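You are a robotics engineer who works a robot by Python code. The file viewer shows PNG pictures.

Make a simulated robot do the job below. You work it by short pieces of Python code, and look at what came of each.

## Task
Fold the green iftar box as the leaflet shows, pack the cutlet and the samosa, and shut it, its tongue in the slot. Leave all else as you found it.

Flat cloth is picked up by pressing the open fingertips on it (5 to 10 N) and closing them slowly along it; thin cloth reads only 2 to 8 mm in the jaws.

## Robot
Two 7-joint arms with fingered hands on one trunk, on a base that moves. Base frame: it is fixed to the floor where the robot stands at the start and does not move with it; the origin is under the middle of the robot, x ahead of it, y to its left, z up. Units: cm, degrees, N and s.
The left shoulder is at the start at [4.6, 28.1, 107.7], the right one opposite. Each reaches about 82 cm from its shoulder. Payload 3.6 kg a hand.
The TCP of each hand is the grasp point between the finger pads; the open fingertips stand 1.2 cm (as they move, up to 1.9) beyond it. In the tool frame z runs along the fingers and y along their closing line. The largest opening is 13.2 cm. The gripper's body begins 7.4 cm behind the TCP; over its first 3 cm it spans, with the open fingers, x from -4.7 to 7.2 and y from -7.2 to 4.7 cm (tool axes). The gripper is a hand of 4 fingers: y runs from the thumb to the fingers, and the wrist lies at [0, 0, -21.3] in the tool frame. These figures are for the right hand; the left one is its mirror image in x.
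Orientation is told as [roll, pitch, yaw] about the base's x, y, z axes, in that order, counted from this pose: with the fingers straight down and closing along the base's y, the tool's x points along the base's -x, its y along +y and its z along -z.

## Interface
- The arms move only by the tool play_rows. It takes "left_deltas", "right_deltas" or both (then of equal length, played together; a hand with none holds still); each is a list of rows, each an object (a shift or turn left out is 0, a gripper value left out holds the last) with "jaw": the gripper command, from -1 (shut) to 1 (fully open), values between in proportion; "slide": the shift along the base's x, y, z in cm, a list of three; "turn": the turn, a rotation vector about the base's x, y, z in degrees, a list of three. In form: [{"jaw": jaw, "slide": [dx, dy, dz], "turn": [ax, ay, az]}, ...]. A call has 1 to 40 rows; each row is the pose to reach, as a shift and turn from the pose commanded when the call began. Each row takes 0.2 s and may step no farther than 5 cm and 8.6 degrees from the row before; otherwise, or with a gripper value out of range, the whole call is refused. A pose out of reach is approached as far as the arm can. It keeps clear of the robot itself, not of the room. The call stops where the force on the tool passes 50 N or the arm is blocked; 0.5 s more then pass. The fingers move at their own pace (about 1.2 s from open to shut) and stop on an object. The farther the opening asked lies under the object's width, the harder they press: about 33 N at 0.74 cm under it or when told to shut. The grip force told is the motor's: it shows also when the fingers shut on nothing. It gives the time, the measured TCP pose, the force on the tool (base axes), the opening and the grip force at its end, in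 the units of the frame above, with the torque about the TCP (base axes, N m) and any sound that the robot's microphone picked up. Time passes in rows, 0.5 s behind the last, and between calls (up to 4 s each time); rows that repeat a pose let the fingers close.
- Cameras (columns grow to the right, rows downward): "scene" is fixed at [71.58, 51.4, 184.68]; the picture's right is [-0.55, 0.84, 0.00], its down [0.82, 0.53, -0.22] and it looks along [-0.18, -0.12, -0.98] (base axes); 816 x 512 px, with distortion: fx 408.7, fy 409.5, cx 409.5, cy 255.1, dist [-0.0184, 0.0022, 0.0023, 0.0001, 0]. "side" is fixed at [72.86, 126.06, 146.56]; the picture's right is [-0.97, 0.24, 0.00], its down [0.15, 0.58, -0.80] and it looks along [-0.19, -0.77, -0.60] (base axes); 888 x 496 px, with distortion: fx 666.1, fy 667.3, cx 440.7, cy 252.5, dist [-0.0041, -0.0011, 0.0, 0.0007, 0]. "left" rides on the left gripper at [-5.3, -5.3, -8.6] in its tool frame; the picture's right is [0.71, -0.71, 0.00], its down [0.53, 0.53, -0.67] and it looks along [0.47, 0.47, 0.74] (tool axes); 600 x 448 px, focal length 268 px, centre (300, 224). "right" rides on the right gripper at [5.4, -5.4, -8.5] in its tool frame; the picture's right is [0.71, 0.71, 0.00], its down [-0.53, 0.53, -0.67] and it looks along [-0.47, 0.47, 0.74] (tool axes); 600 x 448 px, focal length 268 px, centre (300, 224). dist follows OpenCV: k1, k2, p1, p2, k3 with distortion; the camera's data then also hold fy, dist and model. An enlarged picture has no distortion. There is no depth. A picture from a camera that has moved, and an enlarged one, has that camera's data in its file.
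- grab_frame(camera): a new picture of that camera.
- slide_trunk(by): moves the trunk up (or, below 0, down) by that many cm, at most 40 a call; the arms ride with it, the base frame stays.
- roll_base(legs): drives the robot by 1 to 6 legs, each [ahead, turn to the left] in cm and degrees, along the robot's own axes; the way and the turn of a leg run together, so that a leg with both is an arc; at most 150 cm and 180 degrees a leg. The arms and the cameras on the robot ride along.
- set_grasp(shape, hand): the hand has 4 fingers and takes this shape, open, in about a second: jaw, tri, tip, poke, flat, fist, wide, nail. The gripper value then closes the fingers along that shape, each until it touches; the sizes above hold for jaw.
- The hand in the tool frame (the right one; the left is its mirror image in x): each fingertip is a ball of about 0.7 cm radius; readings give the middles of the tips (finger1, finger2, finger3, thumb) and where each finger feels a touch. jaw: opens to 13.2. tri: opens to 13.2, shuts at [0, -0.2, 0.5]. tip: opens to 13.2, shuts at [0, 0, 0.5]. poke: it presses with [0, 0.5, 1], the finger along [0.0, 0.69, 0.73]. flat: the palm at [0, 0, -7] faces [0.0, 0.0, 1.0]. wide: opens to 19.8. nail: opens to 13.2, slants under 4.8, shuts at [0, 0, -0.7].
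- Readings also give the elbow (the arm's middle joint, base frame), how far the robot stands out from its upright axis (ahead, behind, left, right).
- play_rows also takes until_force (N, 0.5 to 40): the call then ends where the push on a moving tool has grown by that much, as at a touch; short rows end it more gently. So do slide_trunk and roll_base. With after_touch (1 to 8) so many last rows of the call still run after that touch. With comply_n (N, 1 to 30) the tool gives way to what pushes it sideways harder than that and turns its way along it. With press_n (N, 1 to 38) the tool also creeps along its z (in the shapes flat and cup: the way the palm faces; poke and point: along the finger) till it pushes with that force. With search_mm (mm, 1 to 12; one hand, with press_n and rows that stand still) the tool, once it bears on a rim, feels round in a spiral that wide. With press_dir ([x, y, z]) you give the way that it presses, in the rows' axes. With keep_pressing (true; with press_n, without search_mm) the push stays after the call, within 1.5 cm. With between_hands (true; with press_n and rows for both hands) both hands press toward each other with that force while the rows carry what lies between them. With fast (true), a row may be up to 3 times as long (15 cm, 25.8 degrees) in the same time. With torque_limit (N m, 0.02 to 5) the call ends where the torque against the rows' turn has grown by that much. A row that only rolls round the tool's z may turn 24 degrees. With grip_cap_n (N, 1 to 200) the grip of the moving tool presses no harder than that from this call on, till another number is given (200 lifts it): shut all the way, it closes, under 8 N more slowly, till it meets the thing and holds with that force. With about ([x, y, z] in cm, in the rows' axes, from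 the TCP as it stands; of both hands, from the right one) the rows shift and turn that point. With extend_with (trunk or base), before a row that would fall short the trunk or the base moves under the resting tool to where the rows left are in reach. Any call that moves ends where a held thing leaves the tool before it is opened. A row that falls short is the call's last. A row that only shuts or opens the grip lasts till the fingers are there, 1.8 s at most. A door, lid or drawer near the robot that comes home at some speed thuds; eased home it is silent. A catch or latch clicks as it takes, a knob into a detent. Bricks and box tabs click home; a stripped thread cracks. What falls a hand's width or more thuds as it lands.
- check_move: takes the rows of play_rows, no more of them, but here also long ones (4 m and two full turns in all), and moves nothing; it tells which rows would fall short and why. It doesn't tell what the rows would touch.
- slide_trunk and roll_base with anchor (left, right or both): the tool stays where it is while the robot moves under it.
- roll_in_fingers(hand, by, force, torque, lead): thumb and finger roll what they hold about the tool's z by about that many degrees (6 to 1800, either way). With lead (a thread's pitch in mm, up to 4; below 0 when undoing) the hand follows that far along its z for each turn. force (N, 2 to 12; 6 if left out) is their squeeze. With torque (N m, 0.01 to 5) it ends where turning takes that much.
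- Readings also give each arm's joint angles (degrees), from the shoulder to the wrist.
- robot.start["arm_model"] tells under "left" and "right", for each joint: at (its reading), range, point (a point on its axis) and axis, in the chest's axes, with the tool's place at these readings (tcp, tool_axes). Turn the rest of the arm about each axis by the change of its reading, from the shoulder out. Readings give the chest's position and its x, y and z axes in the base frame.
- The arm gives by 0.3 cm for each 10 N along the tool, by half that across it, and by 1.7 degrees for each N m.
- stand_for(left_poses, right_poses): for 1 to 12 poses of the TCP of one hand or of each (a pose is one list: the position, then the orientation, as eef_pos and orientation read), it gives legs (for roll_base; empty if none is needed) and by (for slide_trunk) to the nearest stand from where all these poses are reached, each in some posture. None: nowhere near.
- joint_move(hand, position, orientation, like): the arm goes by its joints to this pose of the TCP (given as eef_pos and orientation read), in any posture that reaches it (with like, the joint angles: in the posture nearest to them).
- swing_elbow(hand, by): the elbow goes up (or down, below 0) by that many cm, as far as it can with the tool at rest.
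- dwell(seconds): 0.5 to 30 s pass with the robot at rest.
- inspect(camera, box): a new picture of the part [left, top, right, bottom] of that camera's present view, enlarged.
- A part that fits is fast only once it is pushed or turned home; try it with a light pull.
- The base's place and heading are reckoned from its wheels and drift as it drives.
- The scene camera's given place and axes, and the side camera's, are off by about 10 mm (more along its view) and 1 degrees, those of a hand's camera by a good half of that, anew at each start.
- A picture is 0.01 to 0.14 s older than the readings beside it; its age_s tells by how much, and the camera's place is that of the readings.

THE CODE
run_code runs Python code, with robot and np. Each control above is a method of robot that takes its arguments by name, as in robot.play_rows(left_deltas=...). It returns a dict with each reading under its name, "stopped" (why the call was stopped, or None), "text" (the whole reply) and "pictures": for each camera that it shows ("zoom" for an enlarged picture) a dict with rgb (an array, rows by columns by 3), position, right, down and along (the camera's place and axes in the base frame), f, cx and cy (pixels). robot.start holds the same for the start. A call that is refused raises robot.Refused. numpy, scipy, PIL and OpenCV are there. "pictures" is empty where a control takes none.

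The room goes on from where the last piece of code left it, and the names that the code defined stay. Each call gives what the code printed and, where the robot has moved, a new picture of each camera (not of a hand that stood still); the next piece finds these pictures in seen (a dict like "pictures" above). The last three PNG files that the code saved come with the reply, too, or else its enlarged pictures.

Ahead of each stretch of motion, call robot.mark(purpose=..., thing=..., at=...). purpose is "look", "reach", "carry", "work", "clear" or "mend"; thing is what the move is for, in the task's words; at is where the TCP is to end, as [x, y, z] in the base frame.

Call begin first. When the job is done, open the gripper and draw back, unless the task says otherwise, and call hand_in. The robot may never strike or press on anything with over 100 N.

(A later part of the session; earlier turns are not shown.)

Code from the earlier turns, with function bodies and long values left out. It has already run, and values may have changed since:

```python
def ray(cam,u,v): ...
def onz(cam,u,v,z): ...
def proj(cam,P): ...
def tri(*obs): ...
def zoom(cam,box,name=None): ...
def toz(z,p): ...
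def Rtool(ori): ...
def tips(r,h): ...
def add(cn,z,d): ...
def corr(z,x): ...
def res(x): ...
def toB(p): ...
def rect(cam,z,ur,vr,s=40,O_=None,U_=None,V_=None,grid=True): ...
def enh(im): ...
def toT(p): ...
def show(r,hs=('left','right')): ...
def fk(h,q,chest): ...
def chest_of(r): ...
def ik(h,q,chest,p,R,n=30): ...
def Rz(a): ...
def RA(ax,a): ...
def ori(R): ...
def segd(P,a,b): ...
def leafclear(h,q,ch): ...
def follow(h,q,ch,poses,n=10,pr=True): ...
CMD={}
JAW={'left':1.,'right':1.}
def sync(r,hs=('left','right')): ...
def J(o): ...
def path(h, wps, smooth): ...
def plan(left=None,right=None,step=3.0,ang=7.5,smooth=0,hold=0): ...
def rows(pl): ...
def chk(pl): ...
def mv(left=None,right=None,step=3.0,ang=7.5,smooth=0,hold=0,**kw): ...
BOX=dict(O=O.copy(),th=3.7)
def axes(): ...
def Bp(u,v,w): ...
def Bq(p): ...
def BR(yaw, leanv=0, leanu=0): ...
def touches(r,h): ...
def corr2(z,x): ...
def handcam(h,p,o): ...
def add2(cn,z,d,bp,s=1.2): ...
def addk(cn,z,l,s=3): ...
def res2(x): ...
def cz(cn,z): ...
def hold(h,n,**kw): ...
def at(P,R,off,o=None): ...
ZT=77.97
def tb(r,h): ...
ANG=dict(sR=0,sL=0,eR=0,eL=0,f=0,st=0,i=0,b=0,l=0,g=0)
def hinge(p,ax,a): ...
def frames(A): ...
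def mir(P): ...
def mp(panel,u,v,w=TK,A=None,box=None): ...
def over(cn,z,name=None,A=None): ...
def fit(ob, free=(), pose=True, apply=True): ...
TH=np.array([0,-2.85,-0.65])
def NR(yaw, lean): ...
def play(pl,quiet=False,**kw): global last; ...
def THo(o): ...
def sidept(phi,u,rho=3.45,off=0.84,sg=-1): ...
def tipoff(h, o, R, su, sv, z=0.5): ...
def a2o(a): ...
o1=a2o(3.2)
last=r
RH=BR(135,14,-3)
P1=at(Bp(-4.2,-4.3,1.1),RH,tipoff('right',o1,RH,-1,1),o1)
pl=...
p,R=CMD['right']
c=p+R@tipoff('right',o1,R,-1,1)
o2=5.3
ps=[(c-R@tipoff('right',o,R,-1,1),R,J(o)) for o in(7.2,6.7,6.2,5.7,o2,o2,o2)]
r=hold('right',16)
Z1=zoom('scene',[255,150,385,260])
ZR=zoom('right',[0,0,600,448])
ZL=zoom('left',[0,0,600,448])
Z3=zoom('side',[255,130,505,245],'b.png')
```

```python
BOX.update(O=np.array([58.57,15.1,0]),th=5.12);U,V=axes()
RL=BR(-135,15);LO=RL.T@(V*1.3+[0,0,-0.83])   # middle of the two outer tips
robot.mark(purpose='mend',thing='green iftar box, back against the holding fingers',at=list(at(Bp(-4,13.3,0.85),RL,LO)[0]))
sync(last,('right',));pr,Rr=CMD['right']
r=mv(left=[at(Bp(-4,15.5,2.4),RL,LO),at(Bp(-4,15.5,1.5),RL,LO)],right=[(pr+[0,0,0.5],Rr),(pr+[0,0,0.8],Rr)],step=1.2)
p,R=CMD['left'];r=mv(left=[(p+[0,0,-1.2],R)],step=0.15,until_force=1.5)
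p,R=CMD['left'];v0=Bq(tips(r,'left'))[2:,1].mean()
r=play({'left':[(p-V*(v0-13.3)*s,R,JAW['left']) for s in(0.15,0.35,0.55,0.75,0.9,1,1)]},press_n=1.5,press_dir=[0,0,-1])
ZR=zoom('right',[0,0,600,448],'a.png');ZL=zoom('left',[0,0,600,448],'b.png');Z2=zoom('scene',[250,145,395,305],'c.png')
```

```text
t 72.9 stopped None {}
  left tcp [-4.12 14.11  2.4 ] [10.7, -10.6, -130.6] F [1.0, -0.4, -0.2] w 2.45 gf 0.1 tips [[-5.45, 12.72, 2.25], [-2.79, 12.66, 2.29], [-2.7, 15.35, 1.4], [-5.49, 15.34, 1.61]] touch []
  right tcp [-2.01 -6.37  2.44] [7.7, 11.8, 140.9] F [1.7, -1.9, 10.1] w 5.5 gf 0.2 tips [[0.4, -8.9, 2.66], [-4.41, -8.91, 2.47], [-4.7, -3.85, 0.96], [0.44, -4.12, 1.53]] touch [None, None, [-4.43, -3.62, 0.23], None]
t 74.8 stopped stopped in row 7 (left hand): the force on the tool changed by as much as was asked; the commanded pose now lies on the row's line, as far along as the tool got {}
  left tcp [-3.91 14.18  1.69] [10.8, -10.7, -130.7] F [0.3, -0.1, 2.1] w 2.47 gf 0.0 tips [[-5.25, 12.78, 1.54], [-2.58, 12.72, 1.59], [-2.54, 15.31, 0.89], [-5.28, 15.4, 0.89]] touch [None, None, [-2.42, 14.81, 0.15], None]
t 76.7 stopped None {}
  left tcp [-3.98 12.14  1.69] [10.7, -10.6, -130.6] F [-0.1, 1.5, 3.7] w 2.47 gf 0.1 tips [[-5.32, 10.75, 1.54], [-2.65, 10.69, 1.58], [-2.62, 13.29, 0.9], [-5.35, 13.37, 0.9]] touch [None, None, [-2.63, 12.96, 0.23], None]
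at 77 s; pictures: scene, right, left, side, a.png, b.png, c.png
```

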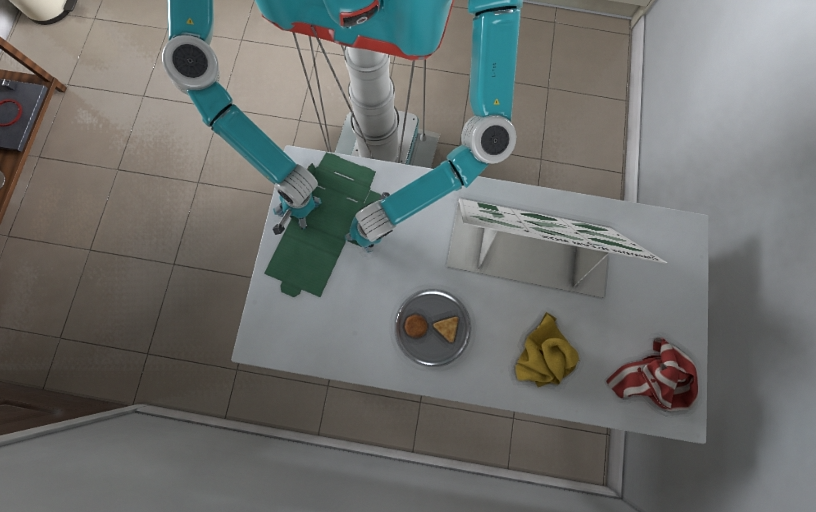

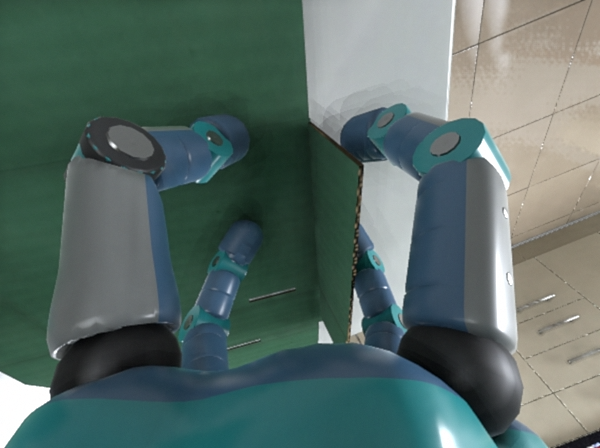

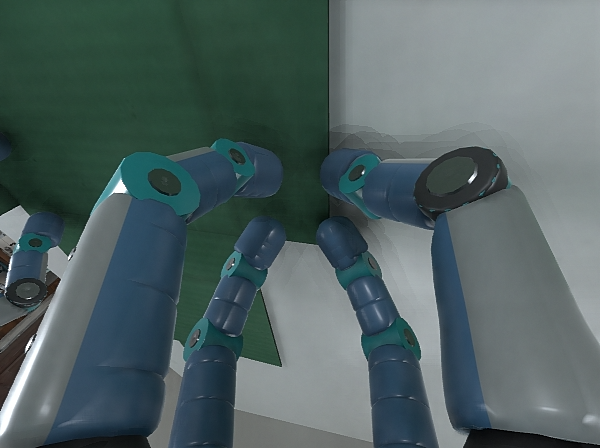

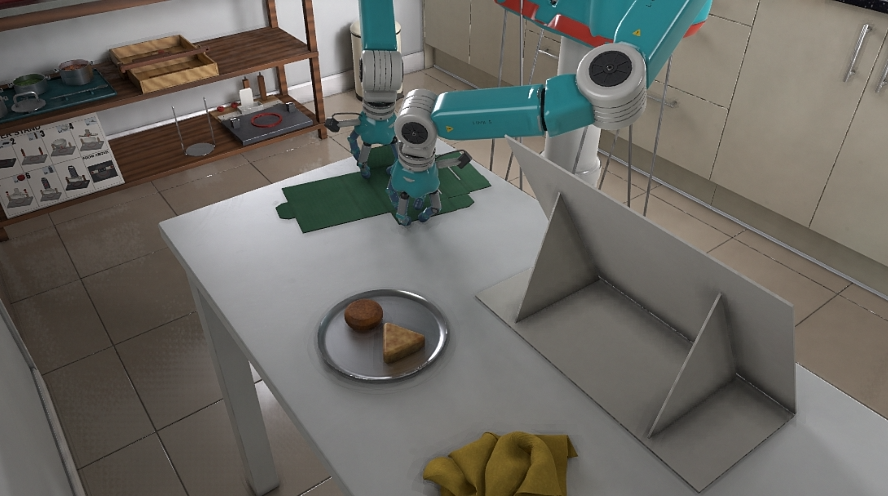

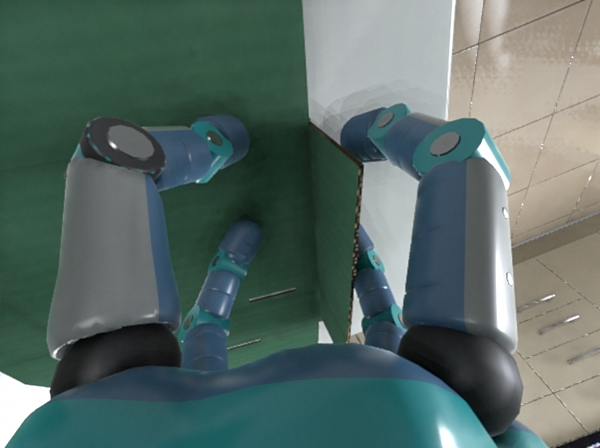

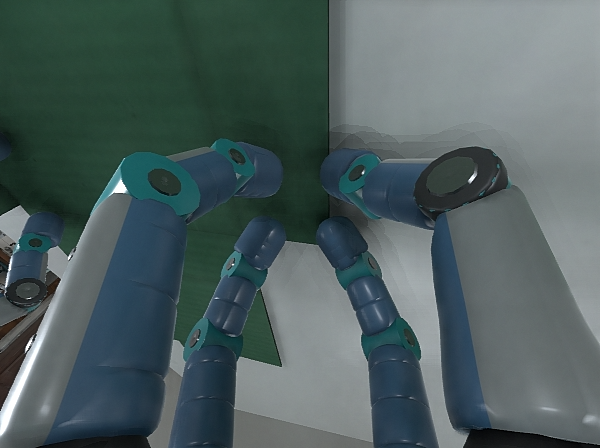

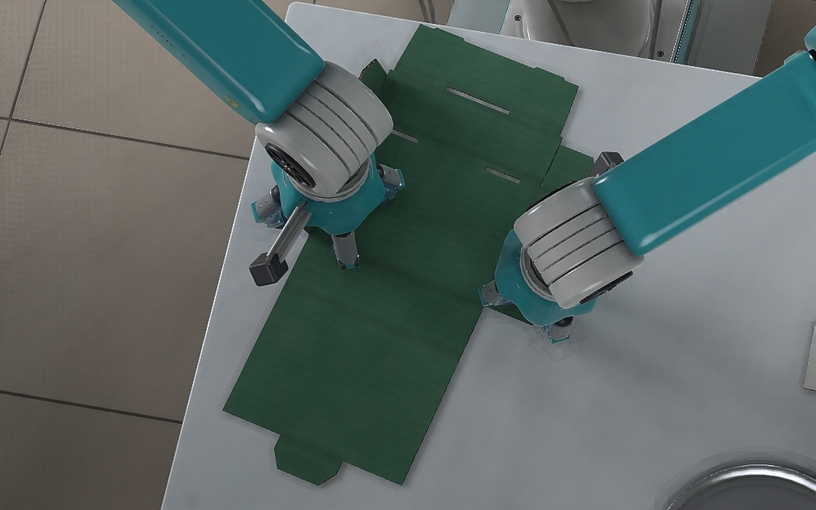

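```python
fit([('scene',Z2,dict(iR=(421,25),iL=(579,87),bRb=(307,234),bLb=(484,307),lR=(222,409),lL=(403,486),slL1=(487,168),ts1=(448,87))),('right',ZR,dict(bRb=(310,123),sRb=(359,166))),('left',ZL,dict(lL=(281,366)))],free=('sR',))
r=last
for h in('left','right'): print(h,Bq(tips(r,h)).round(2).tolist(),tb(r,h),r[h+'_wrist_force'],r[h+'_fingertips'],r.get(h+'_touch'))
```

```text
pose [58.45 15.85] 9.53 {'sR': 79.6} res [ 0.01 -0.04 -0.01  0.05  0.13  0.05  0.01 -0.01 -0.04  0.07 -0.25 -0.01
 -0.06 -0.05 -0.07 -0.03 -0.11  0.05  0.02  0.08  0.05  0.08]
left [[-4.48, 10.36, 1.54], [-1.83, 10.11, 1.58], [-1.59, 12.69, 0.9], [-4.31, 12.98, 0.9]] [None, None, [-1.63, 12.36, 0.23], None] [-0.1, 1.5, 3.7] [[-1.87, -0.03, 0.51], [-0.04, 1.91, 0.48], [1.89, 0.05, 0.47], [0.02, -1.95, 0.45]] [None, None, [1.78, 0.14, 1.2], None]
right [[-0.32, -9.56, 2.49], [-5.1, -9.13, 2.2], [-4.61, -4.53, 1.14], [0.07, -4.79, 1.36]] [None, [-4.95, -8.55, 2.24], None, None] [-0.4, -0.8, 0.0] [[3.47, 0.07, 0.51], [-0.01, 3.39, 0.54], [-3.28, -0.05, 0.49], [0.0, -3.41, 0.48]] [None, [-0.33, 2.92, 0.37], None, None]
at 77 s; pictures: none, as the robot has not moved
```

```python
U,V=axes();RL=BR(-135,16);LO=RL.T@(V*1.3+[0,0,-0.83])
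robot.mark(purpose='reach',thing='green iftar box, left side wall',at=list(at(Bp(-3.6,13.0,0.85),RL,LO)[0]))
p,R=CMD['left']
r=mv(left=[(p+[0,0,0.6],R),at(Bp(-3.6,13.9,1.45),RL,LO)],step=0.8,smooth=8)
robot.mark(purpose='work',thing='green iftar box, hold floor down and right wall upright',at=list(CMD['right'][0]))
sync(last,('right',));p,R=CMD['right']
r=play({'right':[(p-[0,0,d],R,JAW['right']) for d in(0.2,0.4,0.6,0.7,0.7,0.7)]},press_n=16,press_dir=[0,0,-1],keep_pressing=True)
ZR=zoom('right',[0,0,600,448]);ZL=zoom('left',[0,0,600,448]);Z2=zoom('scene',[250,145,395,305])
over('right',ZR,'a.png',dict(ANG,sR=90));over('left',ZL,'b.png');over('scene',Z2,'c.png',dict(ANG,sR=90));
```

```text
t 77.7 stopped None {}
  left tcp [-3.67 12.71  2.31] [11.5, -11.2, -127.1] F [-0.8, -1.1, -0.3] w 2.49 gf 0.1 tips [[-5.03, 11.33, 2.18], [-2.36, 11.24, 2.23], [-2.24, 14.0, 1.33], [-5.03, 13.94, 1.49]] touch []
t 79.4 stopped None {'left_mean force': [0.12, -0.19, 0.05], 'right_mean force': [-1.95, -0.45, 17.2]}
  right tcp [-2.45 -6.52  1.97] [7.5, 10.8, 141.2] F [-2.0, -1.4, 15.4] w 5.22 gf 0.2 tips [[-0.22, -9.22, 2.13], [-4.93, -8.77, 1.81], [-4.37, -4.38, 1.01], [0.02, -4.55, 1.06]] touch [None, None, [-4.07, -4.38, 0.14], [0.02, -4.19, 0.3]]
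at 79 s; pictures: scene, right, left, side, a.png, b.png, c.png
```

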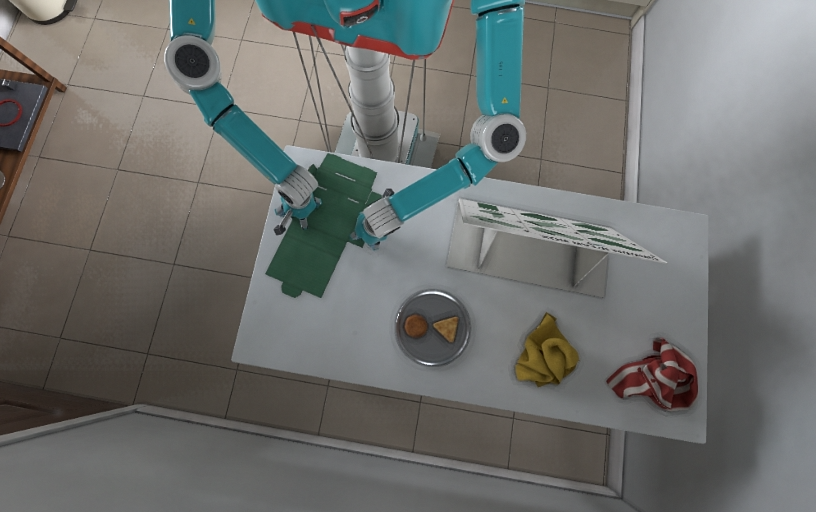

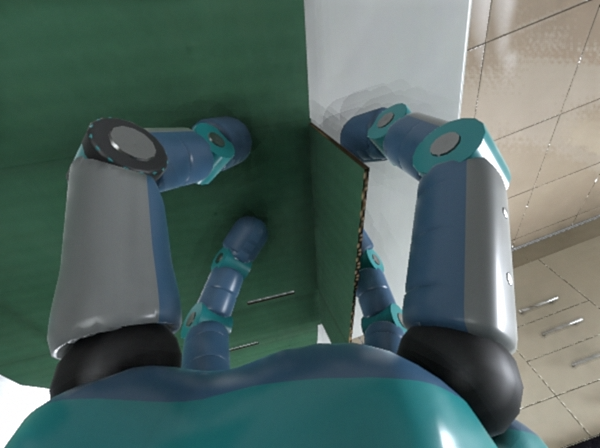

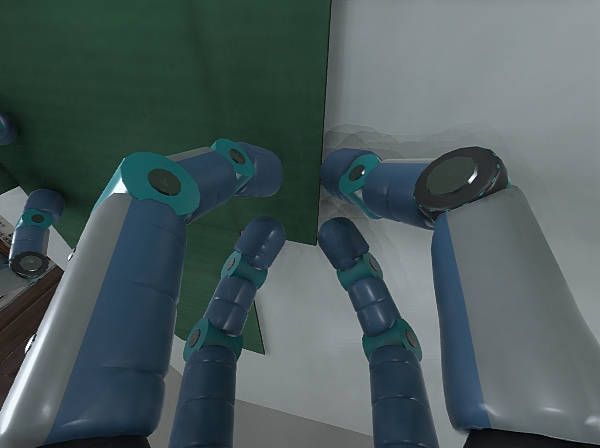

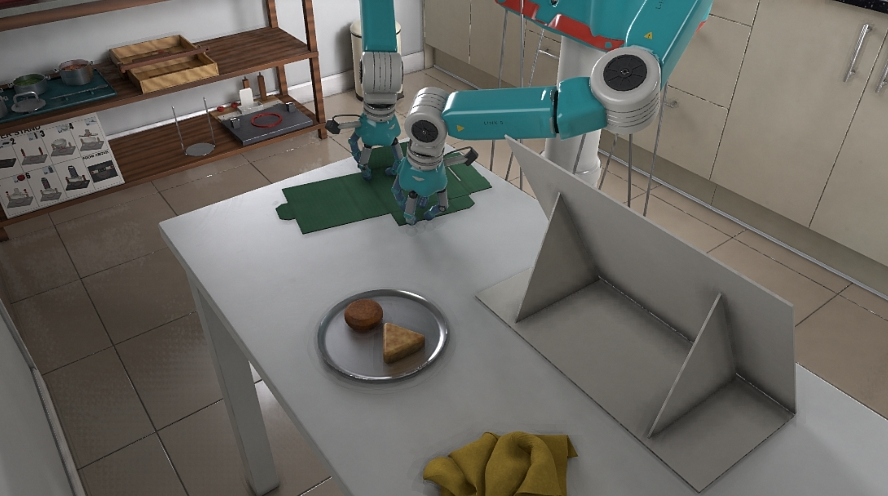

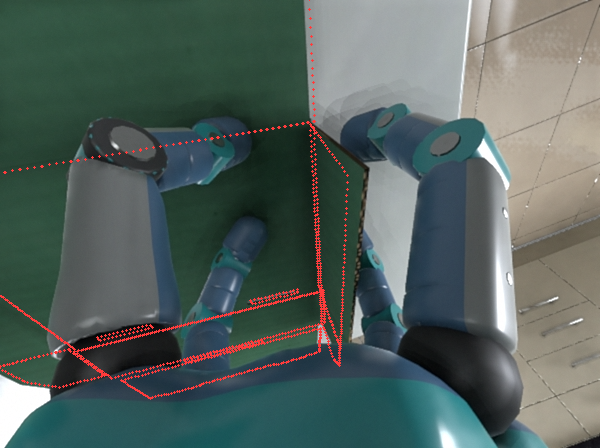

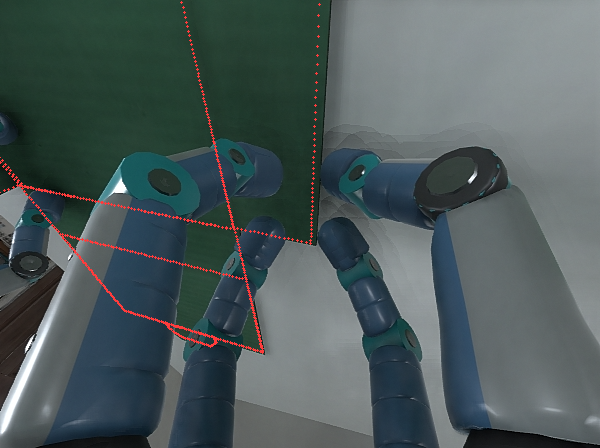

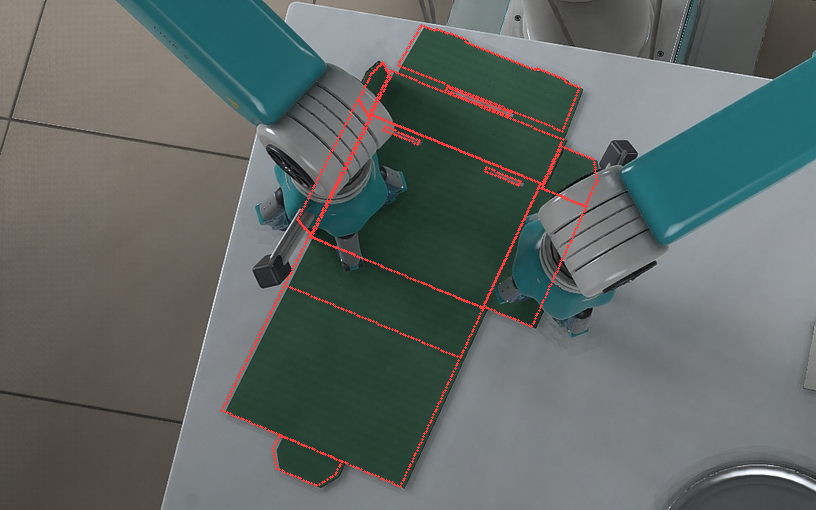

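```python
BOX['O']=BOX['O']+V*0.2
p,R=CMD['left'];r=mv(left=[(p+[0,0,-1.0],R)],step=0.14,until_force=1.5)
p,R=CMD['left'];r=mv(left=[(p-V*1.6,R)],step=0.15,until_force=4);print(r['left_fingertips'],r.get('left_touch'),r['right_wrist_force'])
zoom('left',[250,110,410,270],'a.png');zoom('side',[380,190,470,240],'b.png');
```

```text
t 81.5 stopped stopped in row 8 (left hand): the force on the tool changed by as much as was asked; the commanded pose now lies on the row's line, as far along as the tool got {}
  left tcp [-3.58 12.5   1.8 ] [11.6, -11.2, -126.6] F [0.2, 0.0, 1.3] w 2.5 gf 0.0 tips [[-4.93, 11.11, 1.67], [-2.26, 11.04, 1.72], [-2.16, 13.8, 0.82], [-4.95, 13.71, 0.98]] touch [None, None, None, [-4.8, 13.71, 0.16]]
t 83.6 stopped stopped in row 8 (left hand): the force on the tool changed by as much as was asked; the commanded pose now lies on the row's line, as far along as the tool got {}
  left tcp [-3.54 11.67  1.83] [11.6, -11.1, -126.6] F [-0.5, 0.9, 1.1] w 2.45 gf 0.1 tips [[-4.88, 10.28, 1.69], [-2.22, 10.21, 1.75], [-2.12, 12.97, 0.86], [-4.94, 12.85, 0.89]] touch [None, None, None, [-5.01, 12.79, 0.13]]
[[-1.87, -0.03, 0.51], [-0.04, 1.91, 0.48], [2.08, -0.07, 0.58], [-0.01, -1.98, 0.57]] [None, None, None, [0.05, -2.13, 1.32]] [1.5, -3.5, 16.7]
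at 84 s; pictures: scene, left, side, a.png, b.png
```

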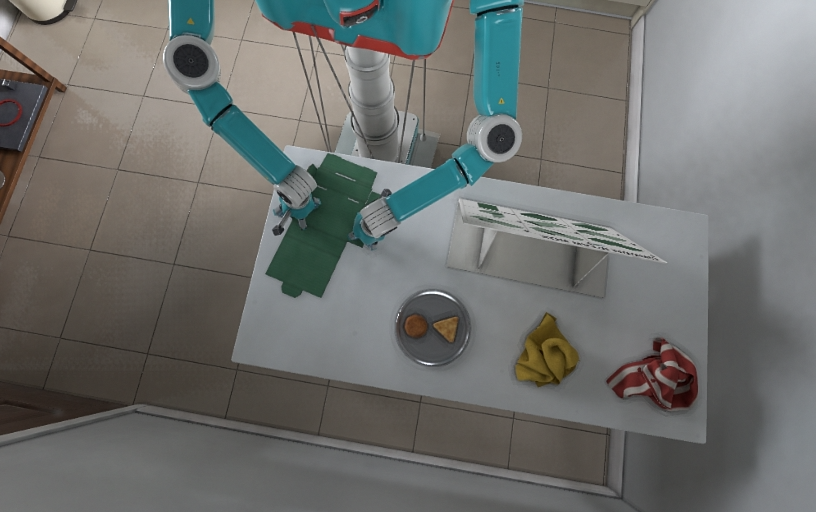

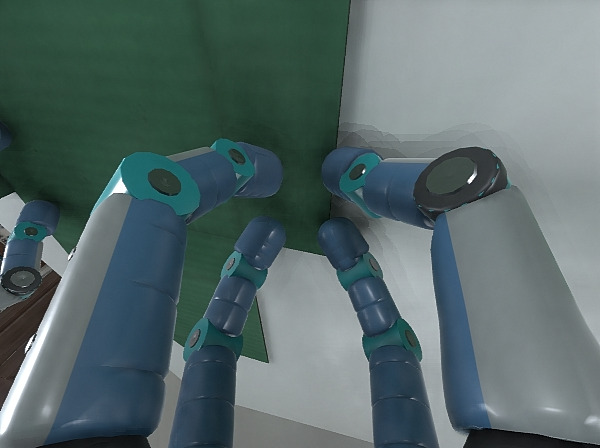

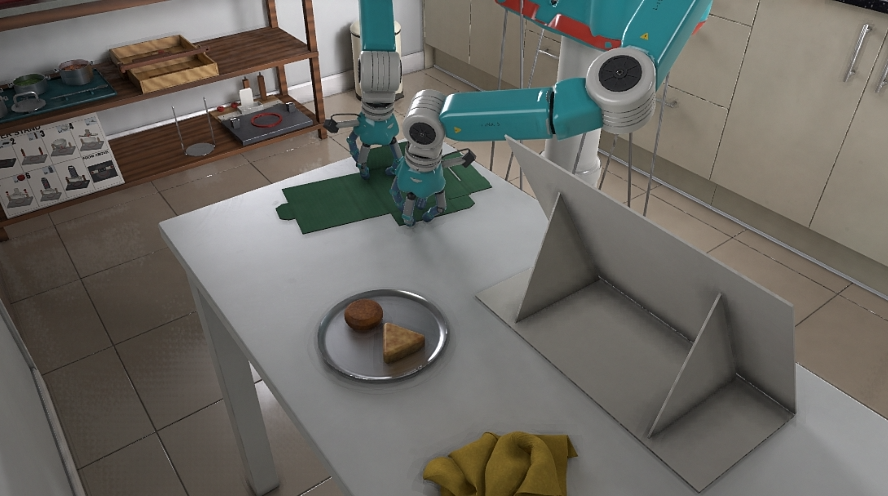

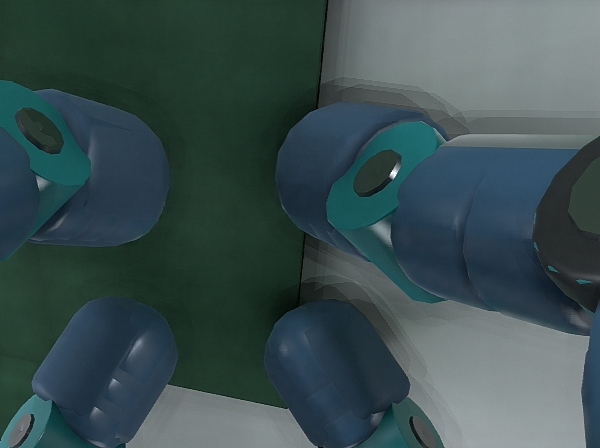

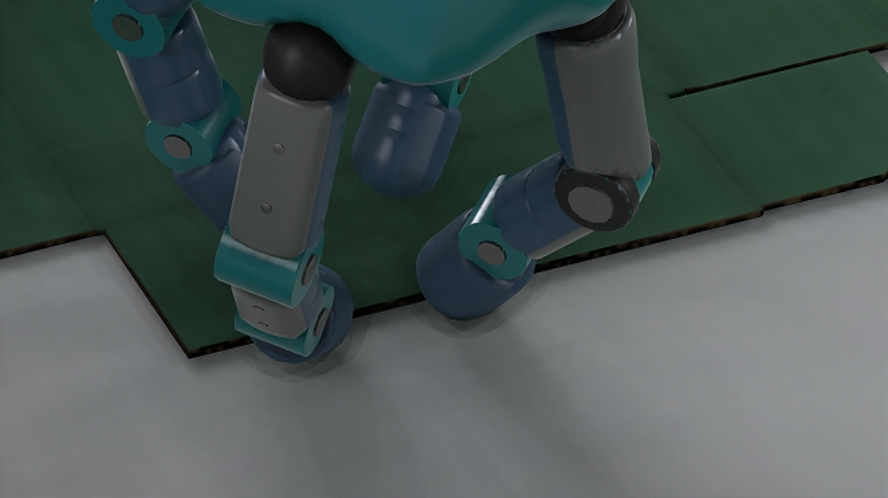

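```python
robot.mark(purpose='work',thing='green iftar box, left side wall',at=list(Bp(-3.6,10.5,4.5)))
p,R=CMD['left'];NLl=R.T@(V*0.75+[0,0,-1.55]);c=p+R@NLl
ps=[]
for a,dl in[(-0.5,0),(-0.5,0),(0,0),(0.5,0),(1.2,0),(2.5,0),(4,1),(6,2),(8.5,3),(11.5,4),(15,5),(19,6),(24,6),(30,6),(36,6)]:
    Rn=RA(-U,dl)@R;a=np.radians(a)
    ps.append((c-V*4.45*(1-np.cos(a))+[0,0,4.45*np.sin(a)]-Rn@NLl,Rn,JAW['left']))
r=play({'left':ps},press_n=6,press_dir=list(-V*np.cos(.17)+[0,0,-np.sin(.17)]));print(r['right_wrist_force'],r.get('left_touch'),leafclear('left',r['left_joint angles'],chest_of(r)))
zoom('side',[360,170,490,243],'b.png');
```

```text
t 87.0 stopped None {}
  left tcp [-3.61  8.88  4.01] [16.3, -15.2, -128.0] F [1.6, 0.3, 0.8] w 2.49 gf 0.0 tips [[-4.96, 7.49, 4.02], [-2.3, 7.42, 4.09], [-2.13, 9.93, 2.86], [-4.95, 9.99, 3.05]] touch []
[1.5, -3.5, 16.2] None [17.5, 11.0, 18.1]
at 87 s; pictures: scene, left, side, b.png
```

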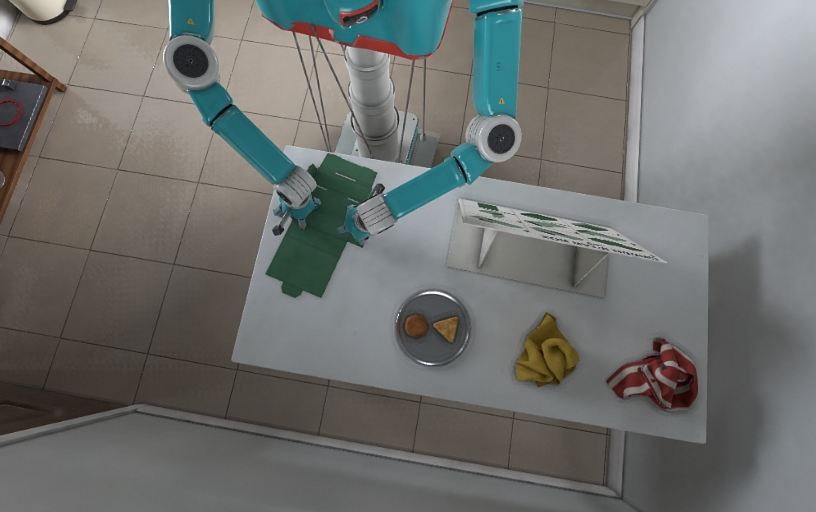

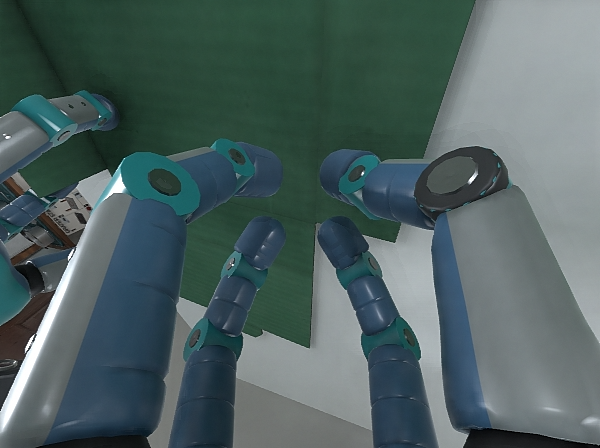

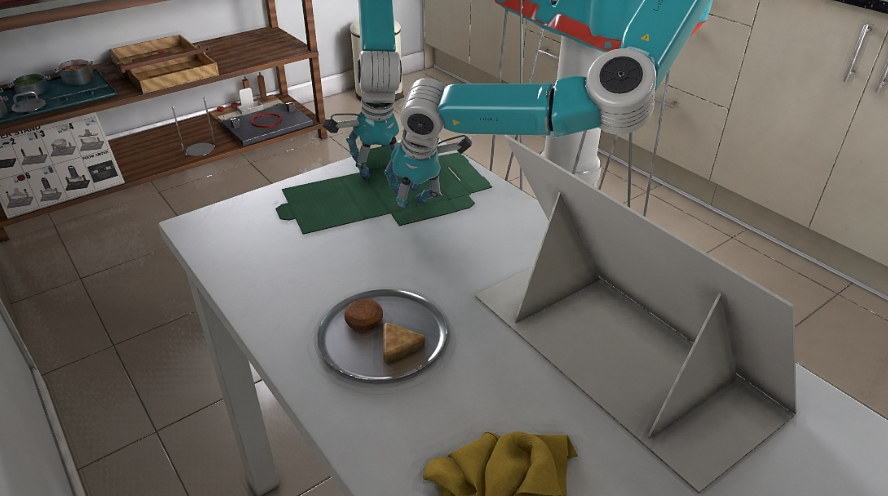

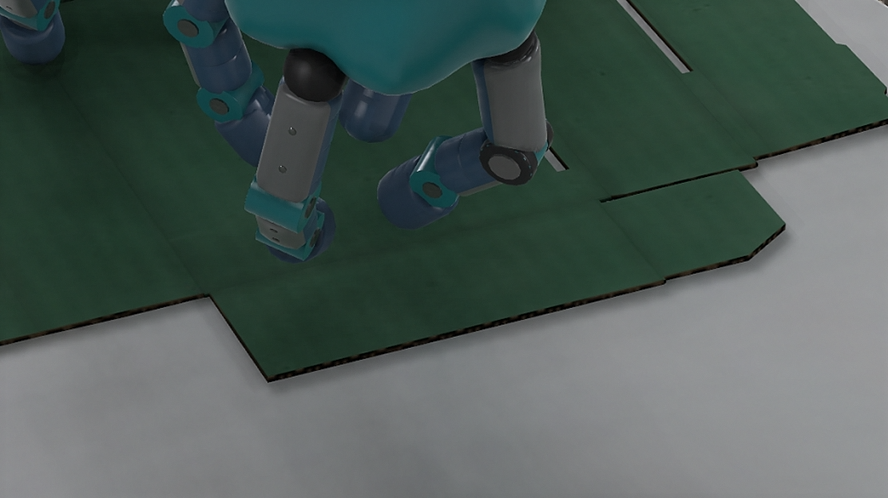

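```python
def NRl(yaw,lean):  # left nail hand, mirror of NR
    return BR(180-yaw,lean*np.cos(np.radians(yaw)),lean*np.sin(np.radians(yaw)))
R=NRl(-20,12)
ch=chest_of(last)
follow('left',last['left_joint angles'],ch,[at(Bp(-4.5,13.8,0.8),R,TH)[:2],at(Bp(-4.5,12.1,3.1),RA(-U,12)@R,TH)[:2],at(Bp(-4.5,5.8,3.1),RA(-U,16)@R,THo(2))[:2]])
robot.mark(purpose='mend',thing='green iftar box, left side wall',at=list(at(Bp(-4.5,13.1,0.8),R,TH)[0]))
r=mv(left=[at(Bp(-4.5,13.9,3.6),R,TH)],step=1.5)
r=robot.set_grasp(shape='nail',hand='left');last=r;JAW['left']=1.;sync(r,('left',))
pl=plan(left=[at(Bp(-4.5,13.9,3.3),R,TH,4.4),at(Bp(-4.5,13.8,1.6),R,TH,4.4)],step=0.7,hold=1)
r=play(pl);print(r['left_fingertips'])
ZL=zoom('left',[0,0,600,448]);over('left',ZL,'b.png');Z2=zoom('scene',[250,145,395,305]);over('scene',Z2,'c.png',dict(ANG,sR=80));
```

```text
left [53.1 26.4 78.7] err 0.0 q [ 49.  27. -65.  73.  63. -67. -27.] elb [ 27.  44. 107.] leaf [17.4 11.  18.3]
  left [53.4 24.7 81.6] err 0.0 q [ 47.  30. -58.  76.  72. -64. -33.] elb [ 25.  46. 107.] leaf [17.4 10.5 17. ]
  left [53.9 19.4 81.2] err 0.0 q [ 46.  25. -59.  74.  71. -61. -31.] elb [ 26.  43. 106.] leaf [17.4 10.7 17.4]
t 89.0 stopped None {}
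  left tcp [-3.55 11.06  3.59] [11.7, -0.2, -150.4] F [-1.0, 0.5, -0.2] w 2.49 gf 0.0 tips [[-5.28, 10.35, 3.09], [-2.91, 9.2, 3.51], [-1.58, 11.6, 2.93], [-4.15, 12.75, 2.74]] touch []
t 92.0 stopped None {}
  left tcp [-3.41 11.03  1.54] [12.2, 0.2, -150.4] F [0.1, 0.8, 0.9] w 4.69 gf 13.8 tips [[-12.42, 7.87, 2.52], [-2.57, 8.56, 2.78], [5.54, 14.43, 2.31], [-4.47, 13.95, 1.42]] touch []
[[-9.54, 0.09, -1.02], [-0.05, 2.81, -0.66], [9.58, 0.04, -0.75], [0.01, -3.06, -0.54]]
at 92 s; pictures: scene, left, side, b.png, c.png
```

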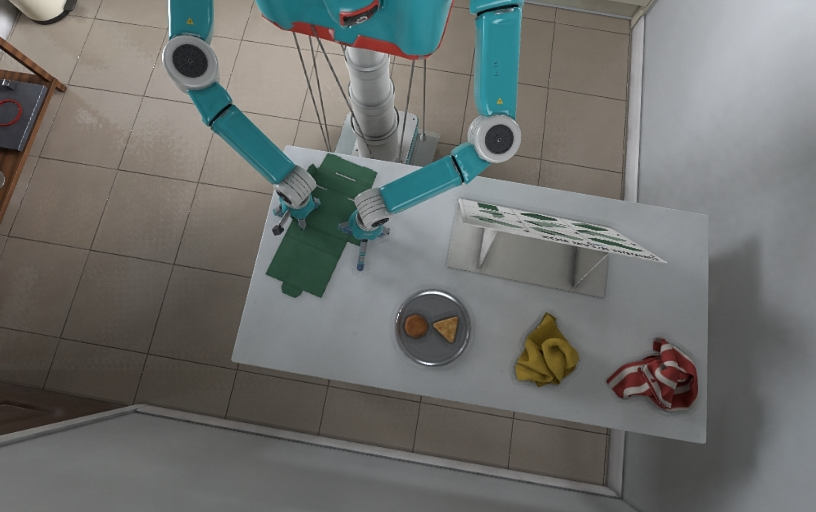

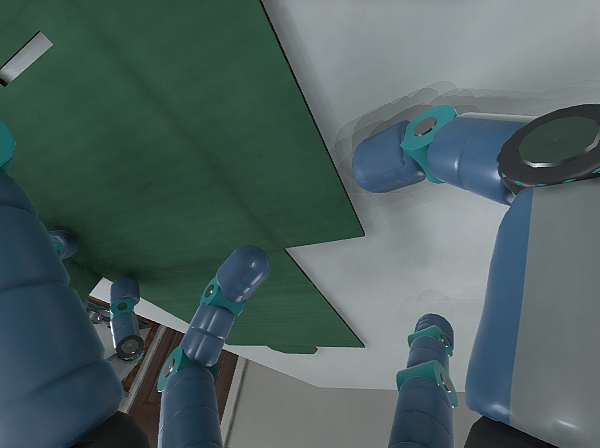

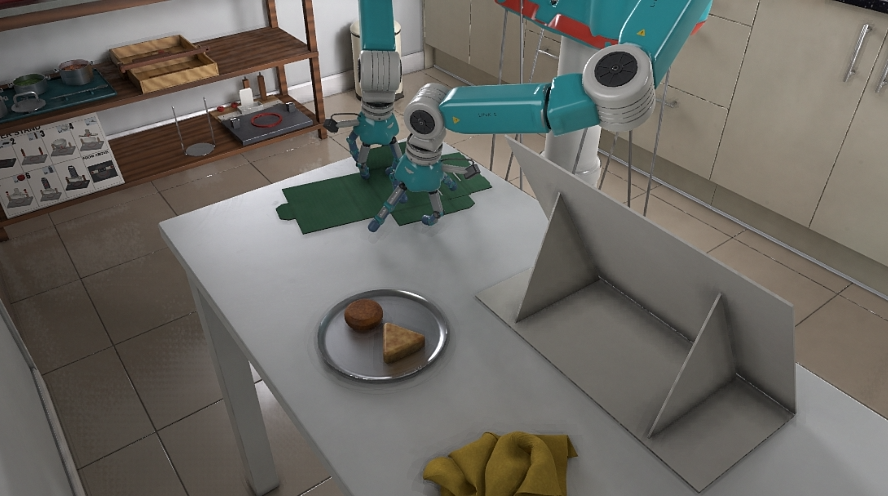

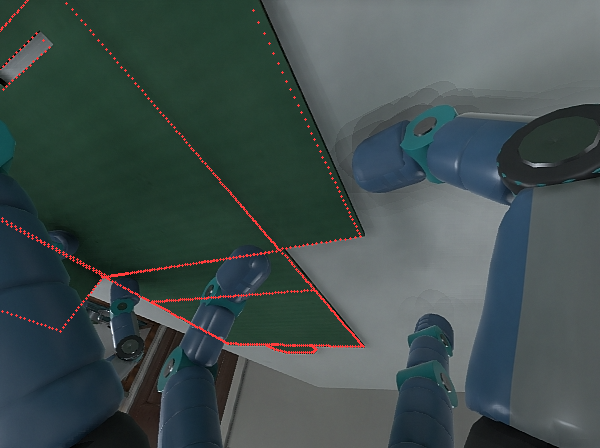

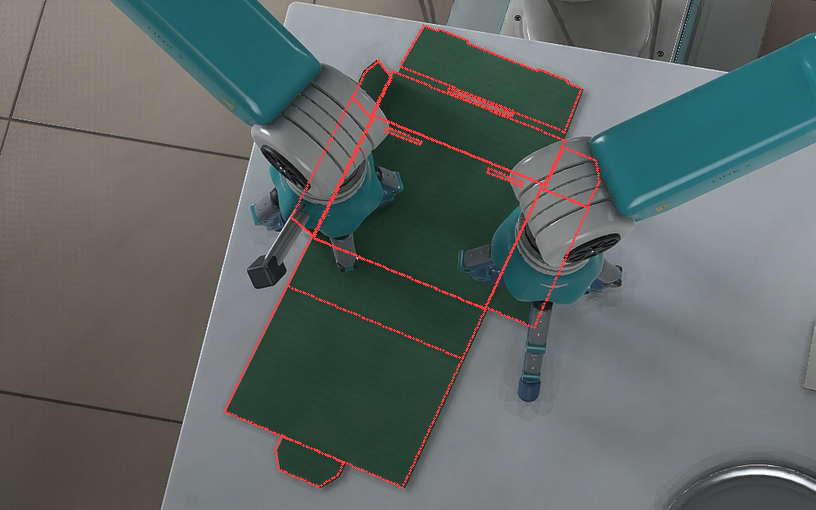

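```python
p,R=CMD['left'];r=mv(left=[(p-V*0.15+[0,0,-1.2],R)],step=0.14,until_force=1.5)
p,R=CMD['left'];r=mv(left=[(p-V*1.5,R)],step=0.15,until_force=5);print(r['left_fingertips'],r.get('left_touch'),r['right_wrist_force'])
zoom('left',[270,80,480,240],'a.png');zoom('side',[385,195,475,245],'b.png');
```

```text
t 94.3 stopped stopped in row 9 (left hand): the force on the tool changed by as much as was asked; the commanded pose now lies on the row's line, as far along as the tool got {}
  left tcp [-3.31 11.13  0.64] [12.1, 0.3, -150.5] F [0.3, 0.9, 1.8] w 4.3 gf 0.0 tips [[-12.32, 7.99, 1.61], [-2.47, 8.66, 1.87], [5.42, 14.39, 1.51], [-4.27, 13.88, 0.76]] touch [None, None, None, [-4.33, 13.94, 0.11]]
t 96.6 stopped stopped in row 9 (left hand): the force on the tool changed by as much as was asked; the commanded pose now lies on the row's line, as far along as the tool got {}
  left tcp [-3.33 10.34  0.63] [11.9, 0.3, -150.2] F [-0.9, 1.0, 2.5] w 4.65 gf 0.0 tips [[-12.32, 7.14, 1.6], [-2.48, 7.86, 1.85], [5.38, 13.64, 1.5], [-4.4, 13.19, 0.57]] touch [None, None, None, [-4.53, 12.84, 0.08]]
[[-9.54, 0.09, -1.02], [-0.05, 2.81, -0.66], [9.32, 0.09, -0.82], [-0.02, -3.0, -0.57]] [None, None, None, [-0.26, -2.82, -0.03]] [2.6, -2.5, 15.8]
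at 97 s; pictures: scene, left, side, a.png, b.png
```

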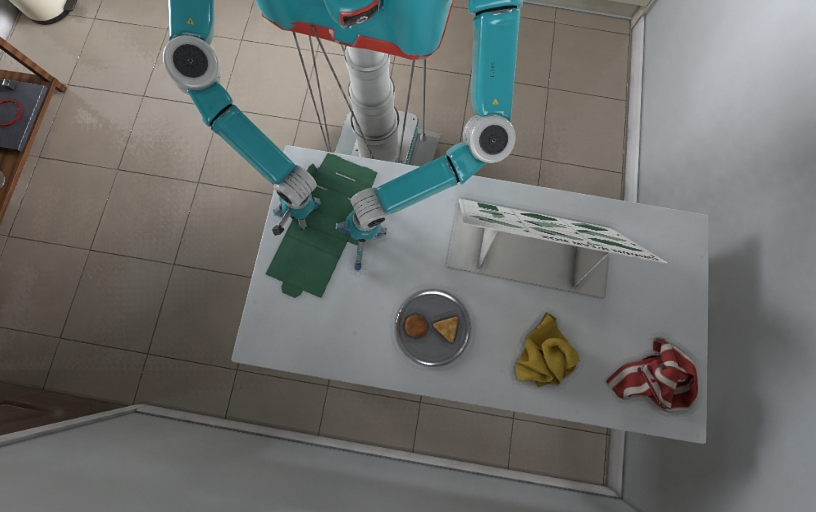

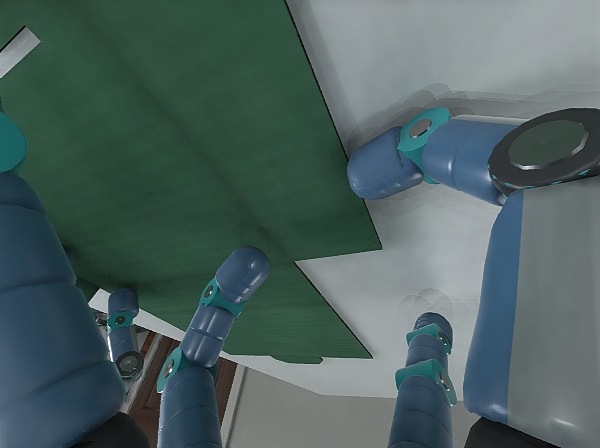

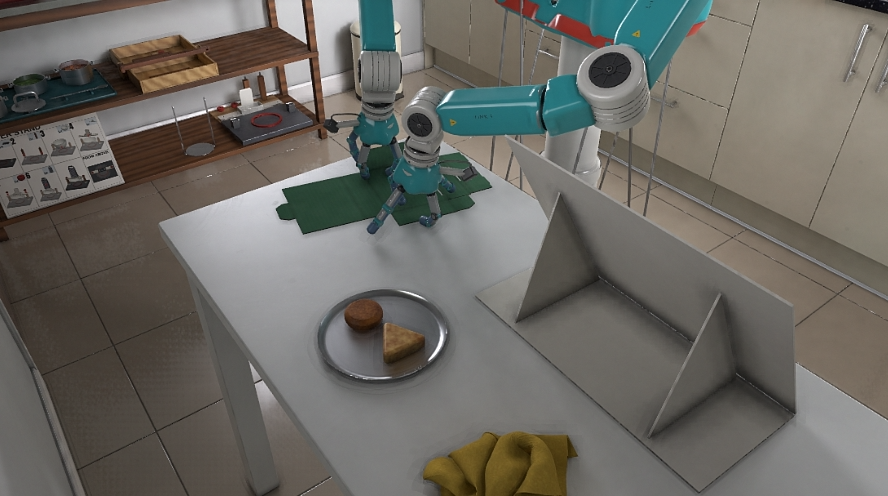

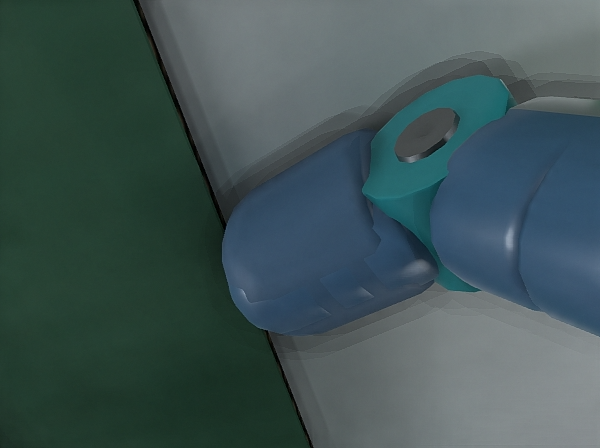

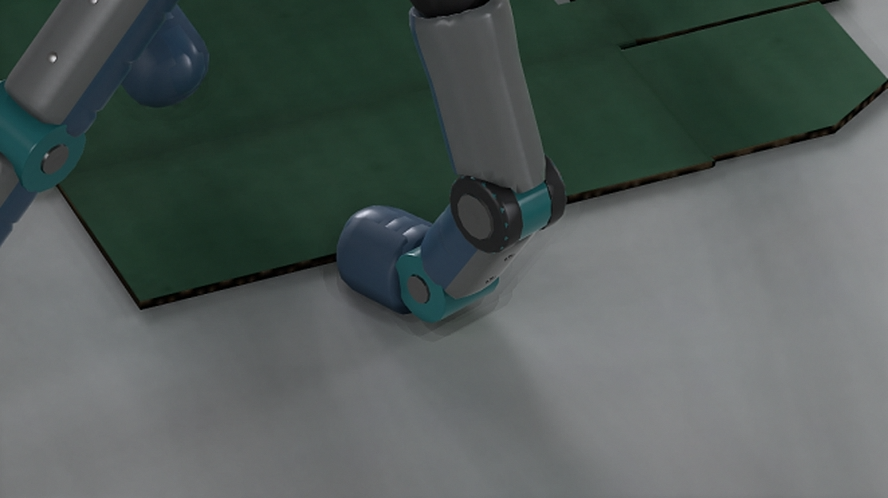

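```python
robot.mark(purpose='work',thing='green iftar box, left side wall',at=list(Bp(-3.6,9.5,4)))
p,R=CMD['left'];NLl=np.array([-0.3,-2.5,0.1]);c=p+R@NLl
ps=[]
for a,dl in[(0,0),(0,0),(0,0),(0.5,0),(1,0),(1.5,0),(2.5,1),(4,2),(6,4),(8.5,7),(11.5,10),(15,13),(19,15),(24,17),(30,18),(36,18)]:
    Rn=RA(-U,dl)@R;a=np.radians(a)
    ps.append((c-V*4.45*(1-np.cos(a))+[0,0,4.45*np.sin(a)]-Rn@NLl,Rn,JAW['left']))
r=play({'left':ps},press_n=6,press_dir=list(-V*np.cos(.17)+[0,0,-np.sin(.17)]));print(r['right_wrist_force'],r.get('left_touch'),leafclear('left',r['left_joint angles'],chest_of(r)))
zoom('side',[360,170,490,243],'b.png');
```

```text
t 100.3 stopped None {}
  left tcp [-3.34  9.57  3.92] [29.3, -5.9, -151.1] F [0.0, -0.6, -1.0] w 4.09 gf 0.1 tips [[-12.35, 6.85, 5.83], [-2.5, 7.61, 5.87], [5.45, 13.1, 3.66], [-4.22, 11.93, 3.38]] touch []
[2.9, -3.8, 15.4] None [18.2, 9.2, 15.0]
at 100 s; pictures: scene, left, side, b.png
```

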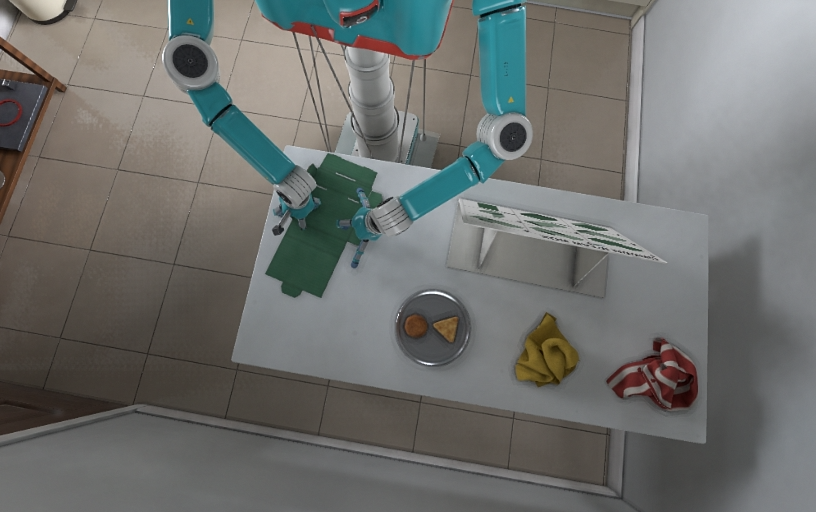

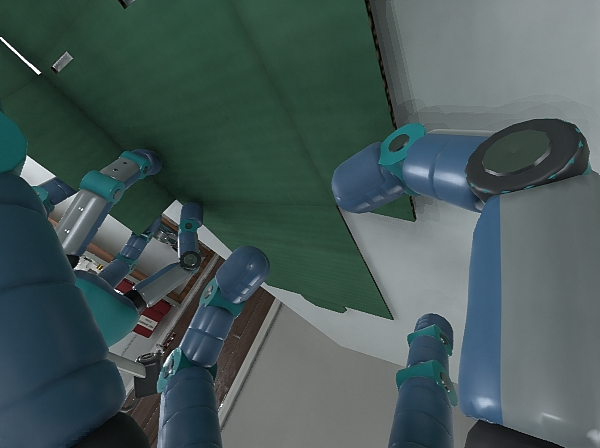

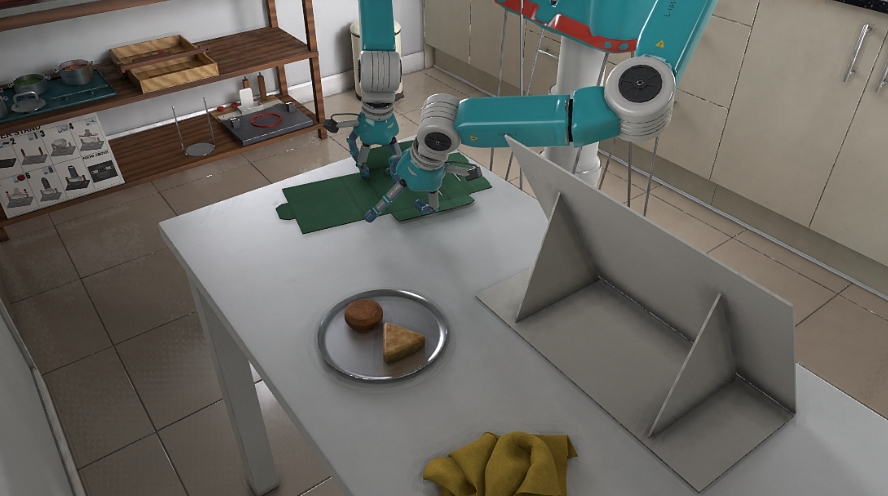

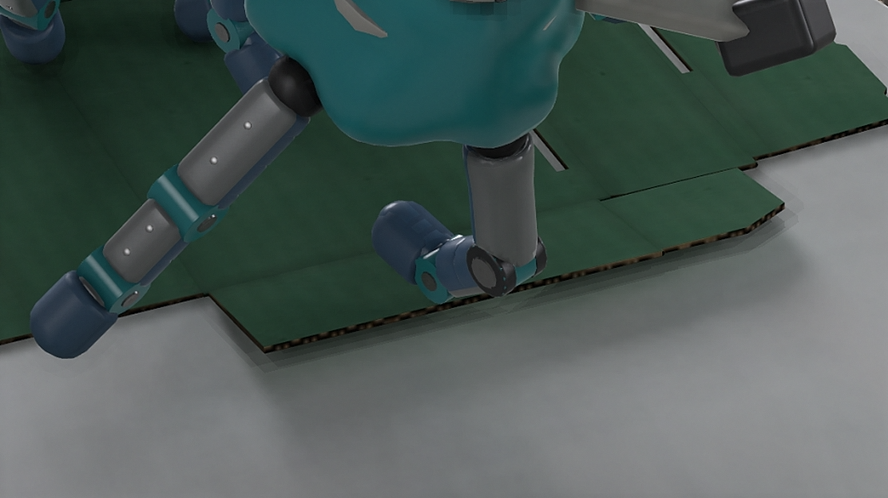

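```python
R=NRl(-20,14)
r=mv(left=[at(Bp(-4.5,13.3,2.8),NRl(-20,22),TH),at(Bp(-4.5,13.8,1.2),R,TH)],step=1.0,smooth=8)
p,R=CMD['left'];r=mv(left=[(p+[0,0,-0.8],R)],step=0.14,until_force=1.2)
p,R=CMD['left'];t0=tips(r,'left')[3];dz=t0[2]-(ZT+0.72);print(dz)
def sp(phi,rho,off,u=-4.5): return sidept(phi,u,rho,off,1)+[0,0,dz]
w=[at(t0+[0,0,0.05]-V*0.5,R,TH),at(Bp(-4.5,12.85,0.82+dz),R,TH)]
for phi,rho,off,ln in[(18,4.85,0.55,15),(26,4.7,0.66,17),(38,4.4,0.8,20),(52,4.0,0.84,23),(66,3.7,0.84,26)]: w.append(at(sp(phi,rho,off),NRl(-20,ln),TH))
r=mv(left=w,step=0.35);print(r['right_wrist_force'])
zoom('side',[360,170,490,243],'b.png');
```

```text
t 101.6 stopped None {}
  left tcp [-3.36 11.07  1.18] [14.0, -0.3, -150.8] F [0.1, 0.1, -0.9] w 4.23 gf 0.0 tips [[-12.39, 8.01, 2.24], [-2.53, 8.64, 2.5], [5.47, 14.45, 1.93], [-4.31, 13.8, 1.21]] touch []
t 103.2 stopped stopped in row 6 (left hand): the force on the tool changed by as much as was asked; the commanded pose now lies on the row's line, as far along as the tool got {}
  left tcp [-3.36 11.06  0.76] [13.9, -0.2, -150.8] F [-0.1, 0.5, 0.7] w 4.29 gf 0.0 tips [[-12.39, 8.0, 1.81], [-2.54, 8.63, 2.08], [5.47, 14.44, 1.53], [-4.31, 13.79, 0.8]] touch [None, None, None, [-4.3, 13.94, 0.11]]
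0.07591448035748272
t 106.7 stopped None {}
  left tcp [-3.61  7.71  3.89] [25.9, 0.3, -150.6] F [0.0, 2.6, -0.2] w 4.27 gf 0.2 tips [[-12.71, 4.8, 4.8], [-2.9, 5.58, 5.71], [5.15, 11.27, 4.68], [-4.55, 10.38, 3.32]] touch [None, None, None, [-4.59, 9.8, 3.56]]
[2.5, -2.7, 16.9]
at 107 s; pictures: scene, left, side, b.png
```

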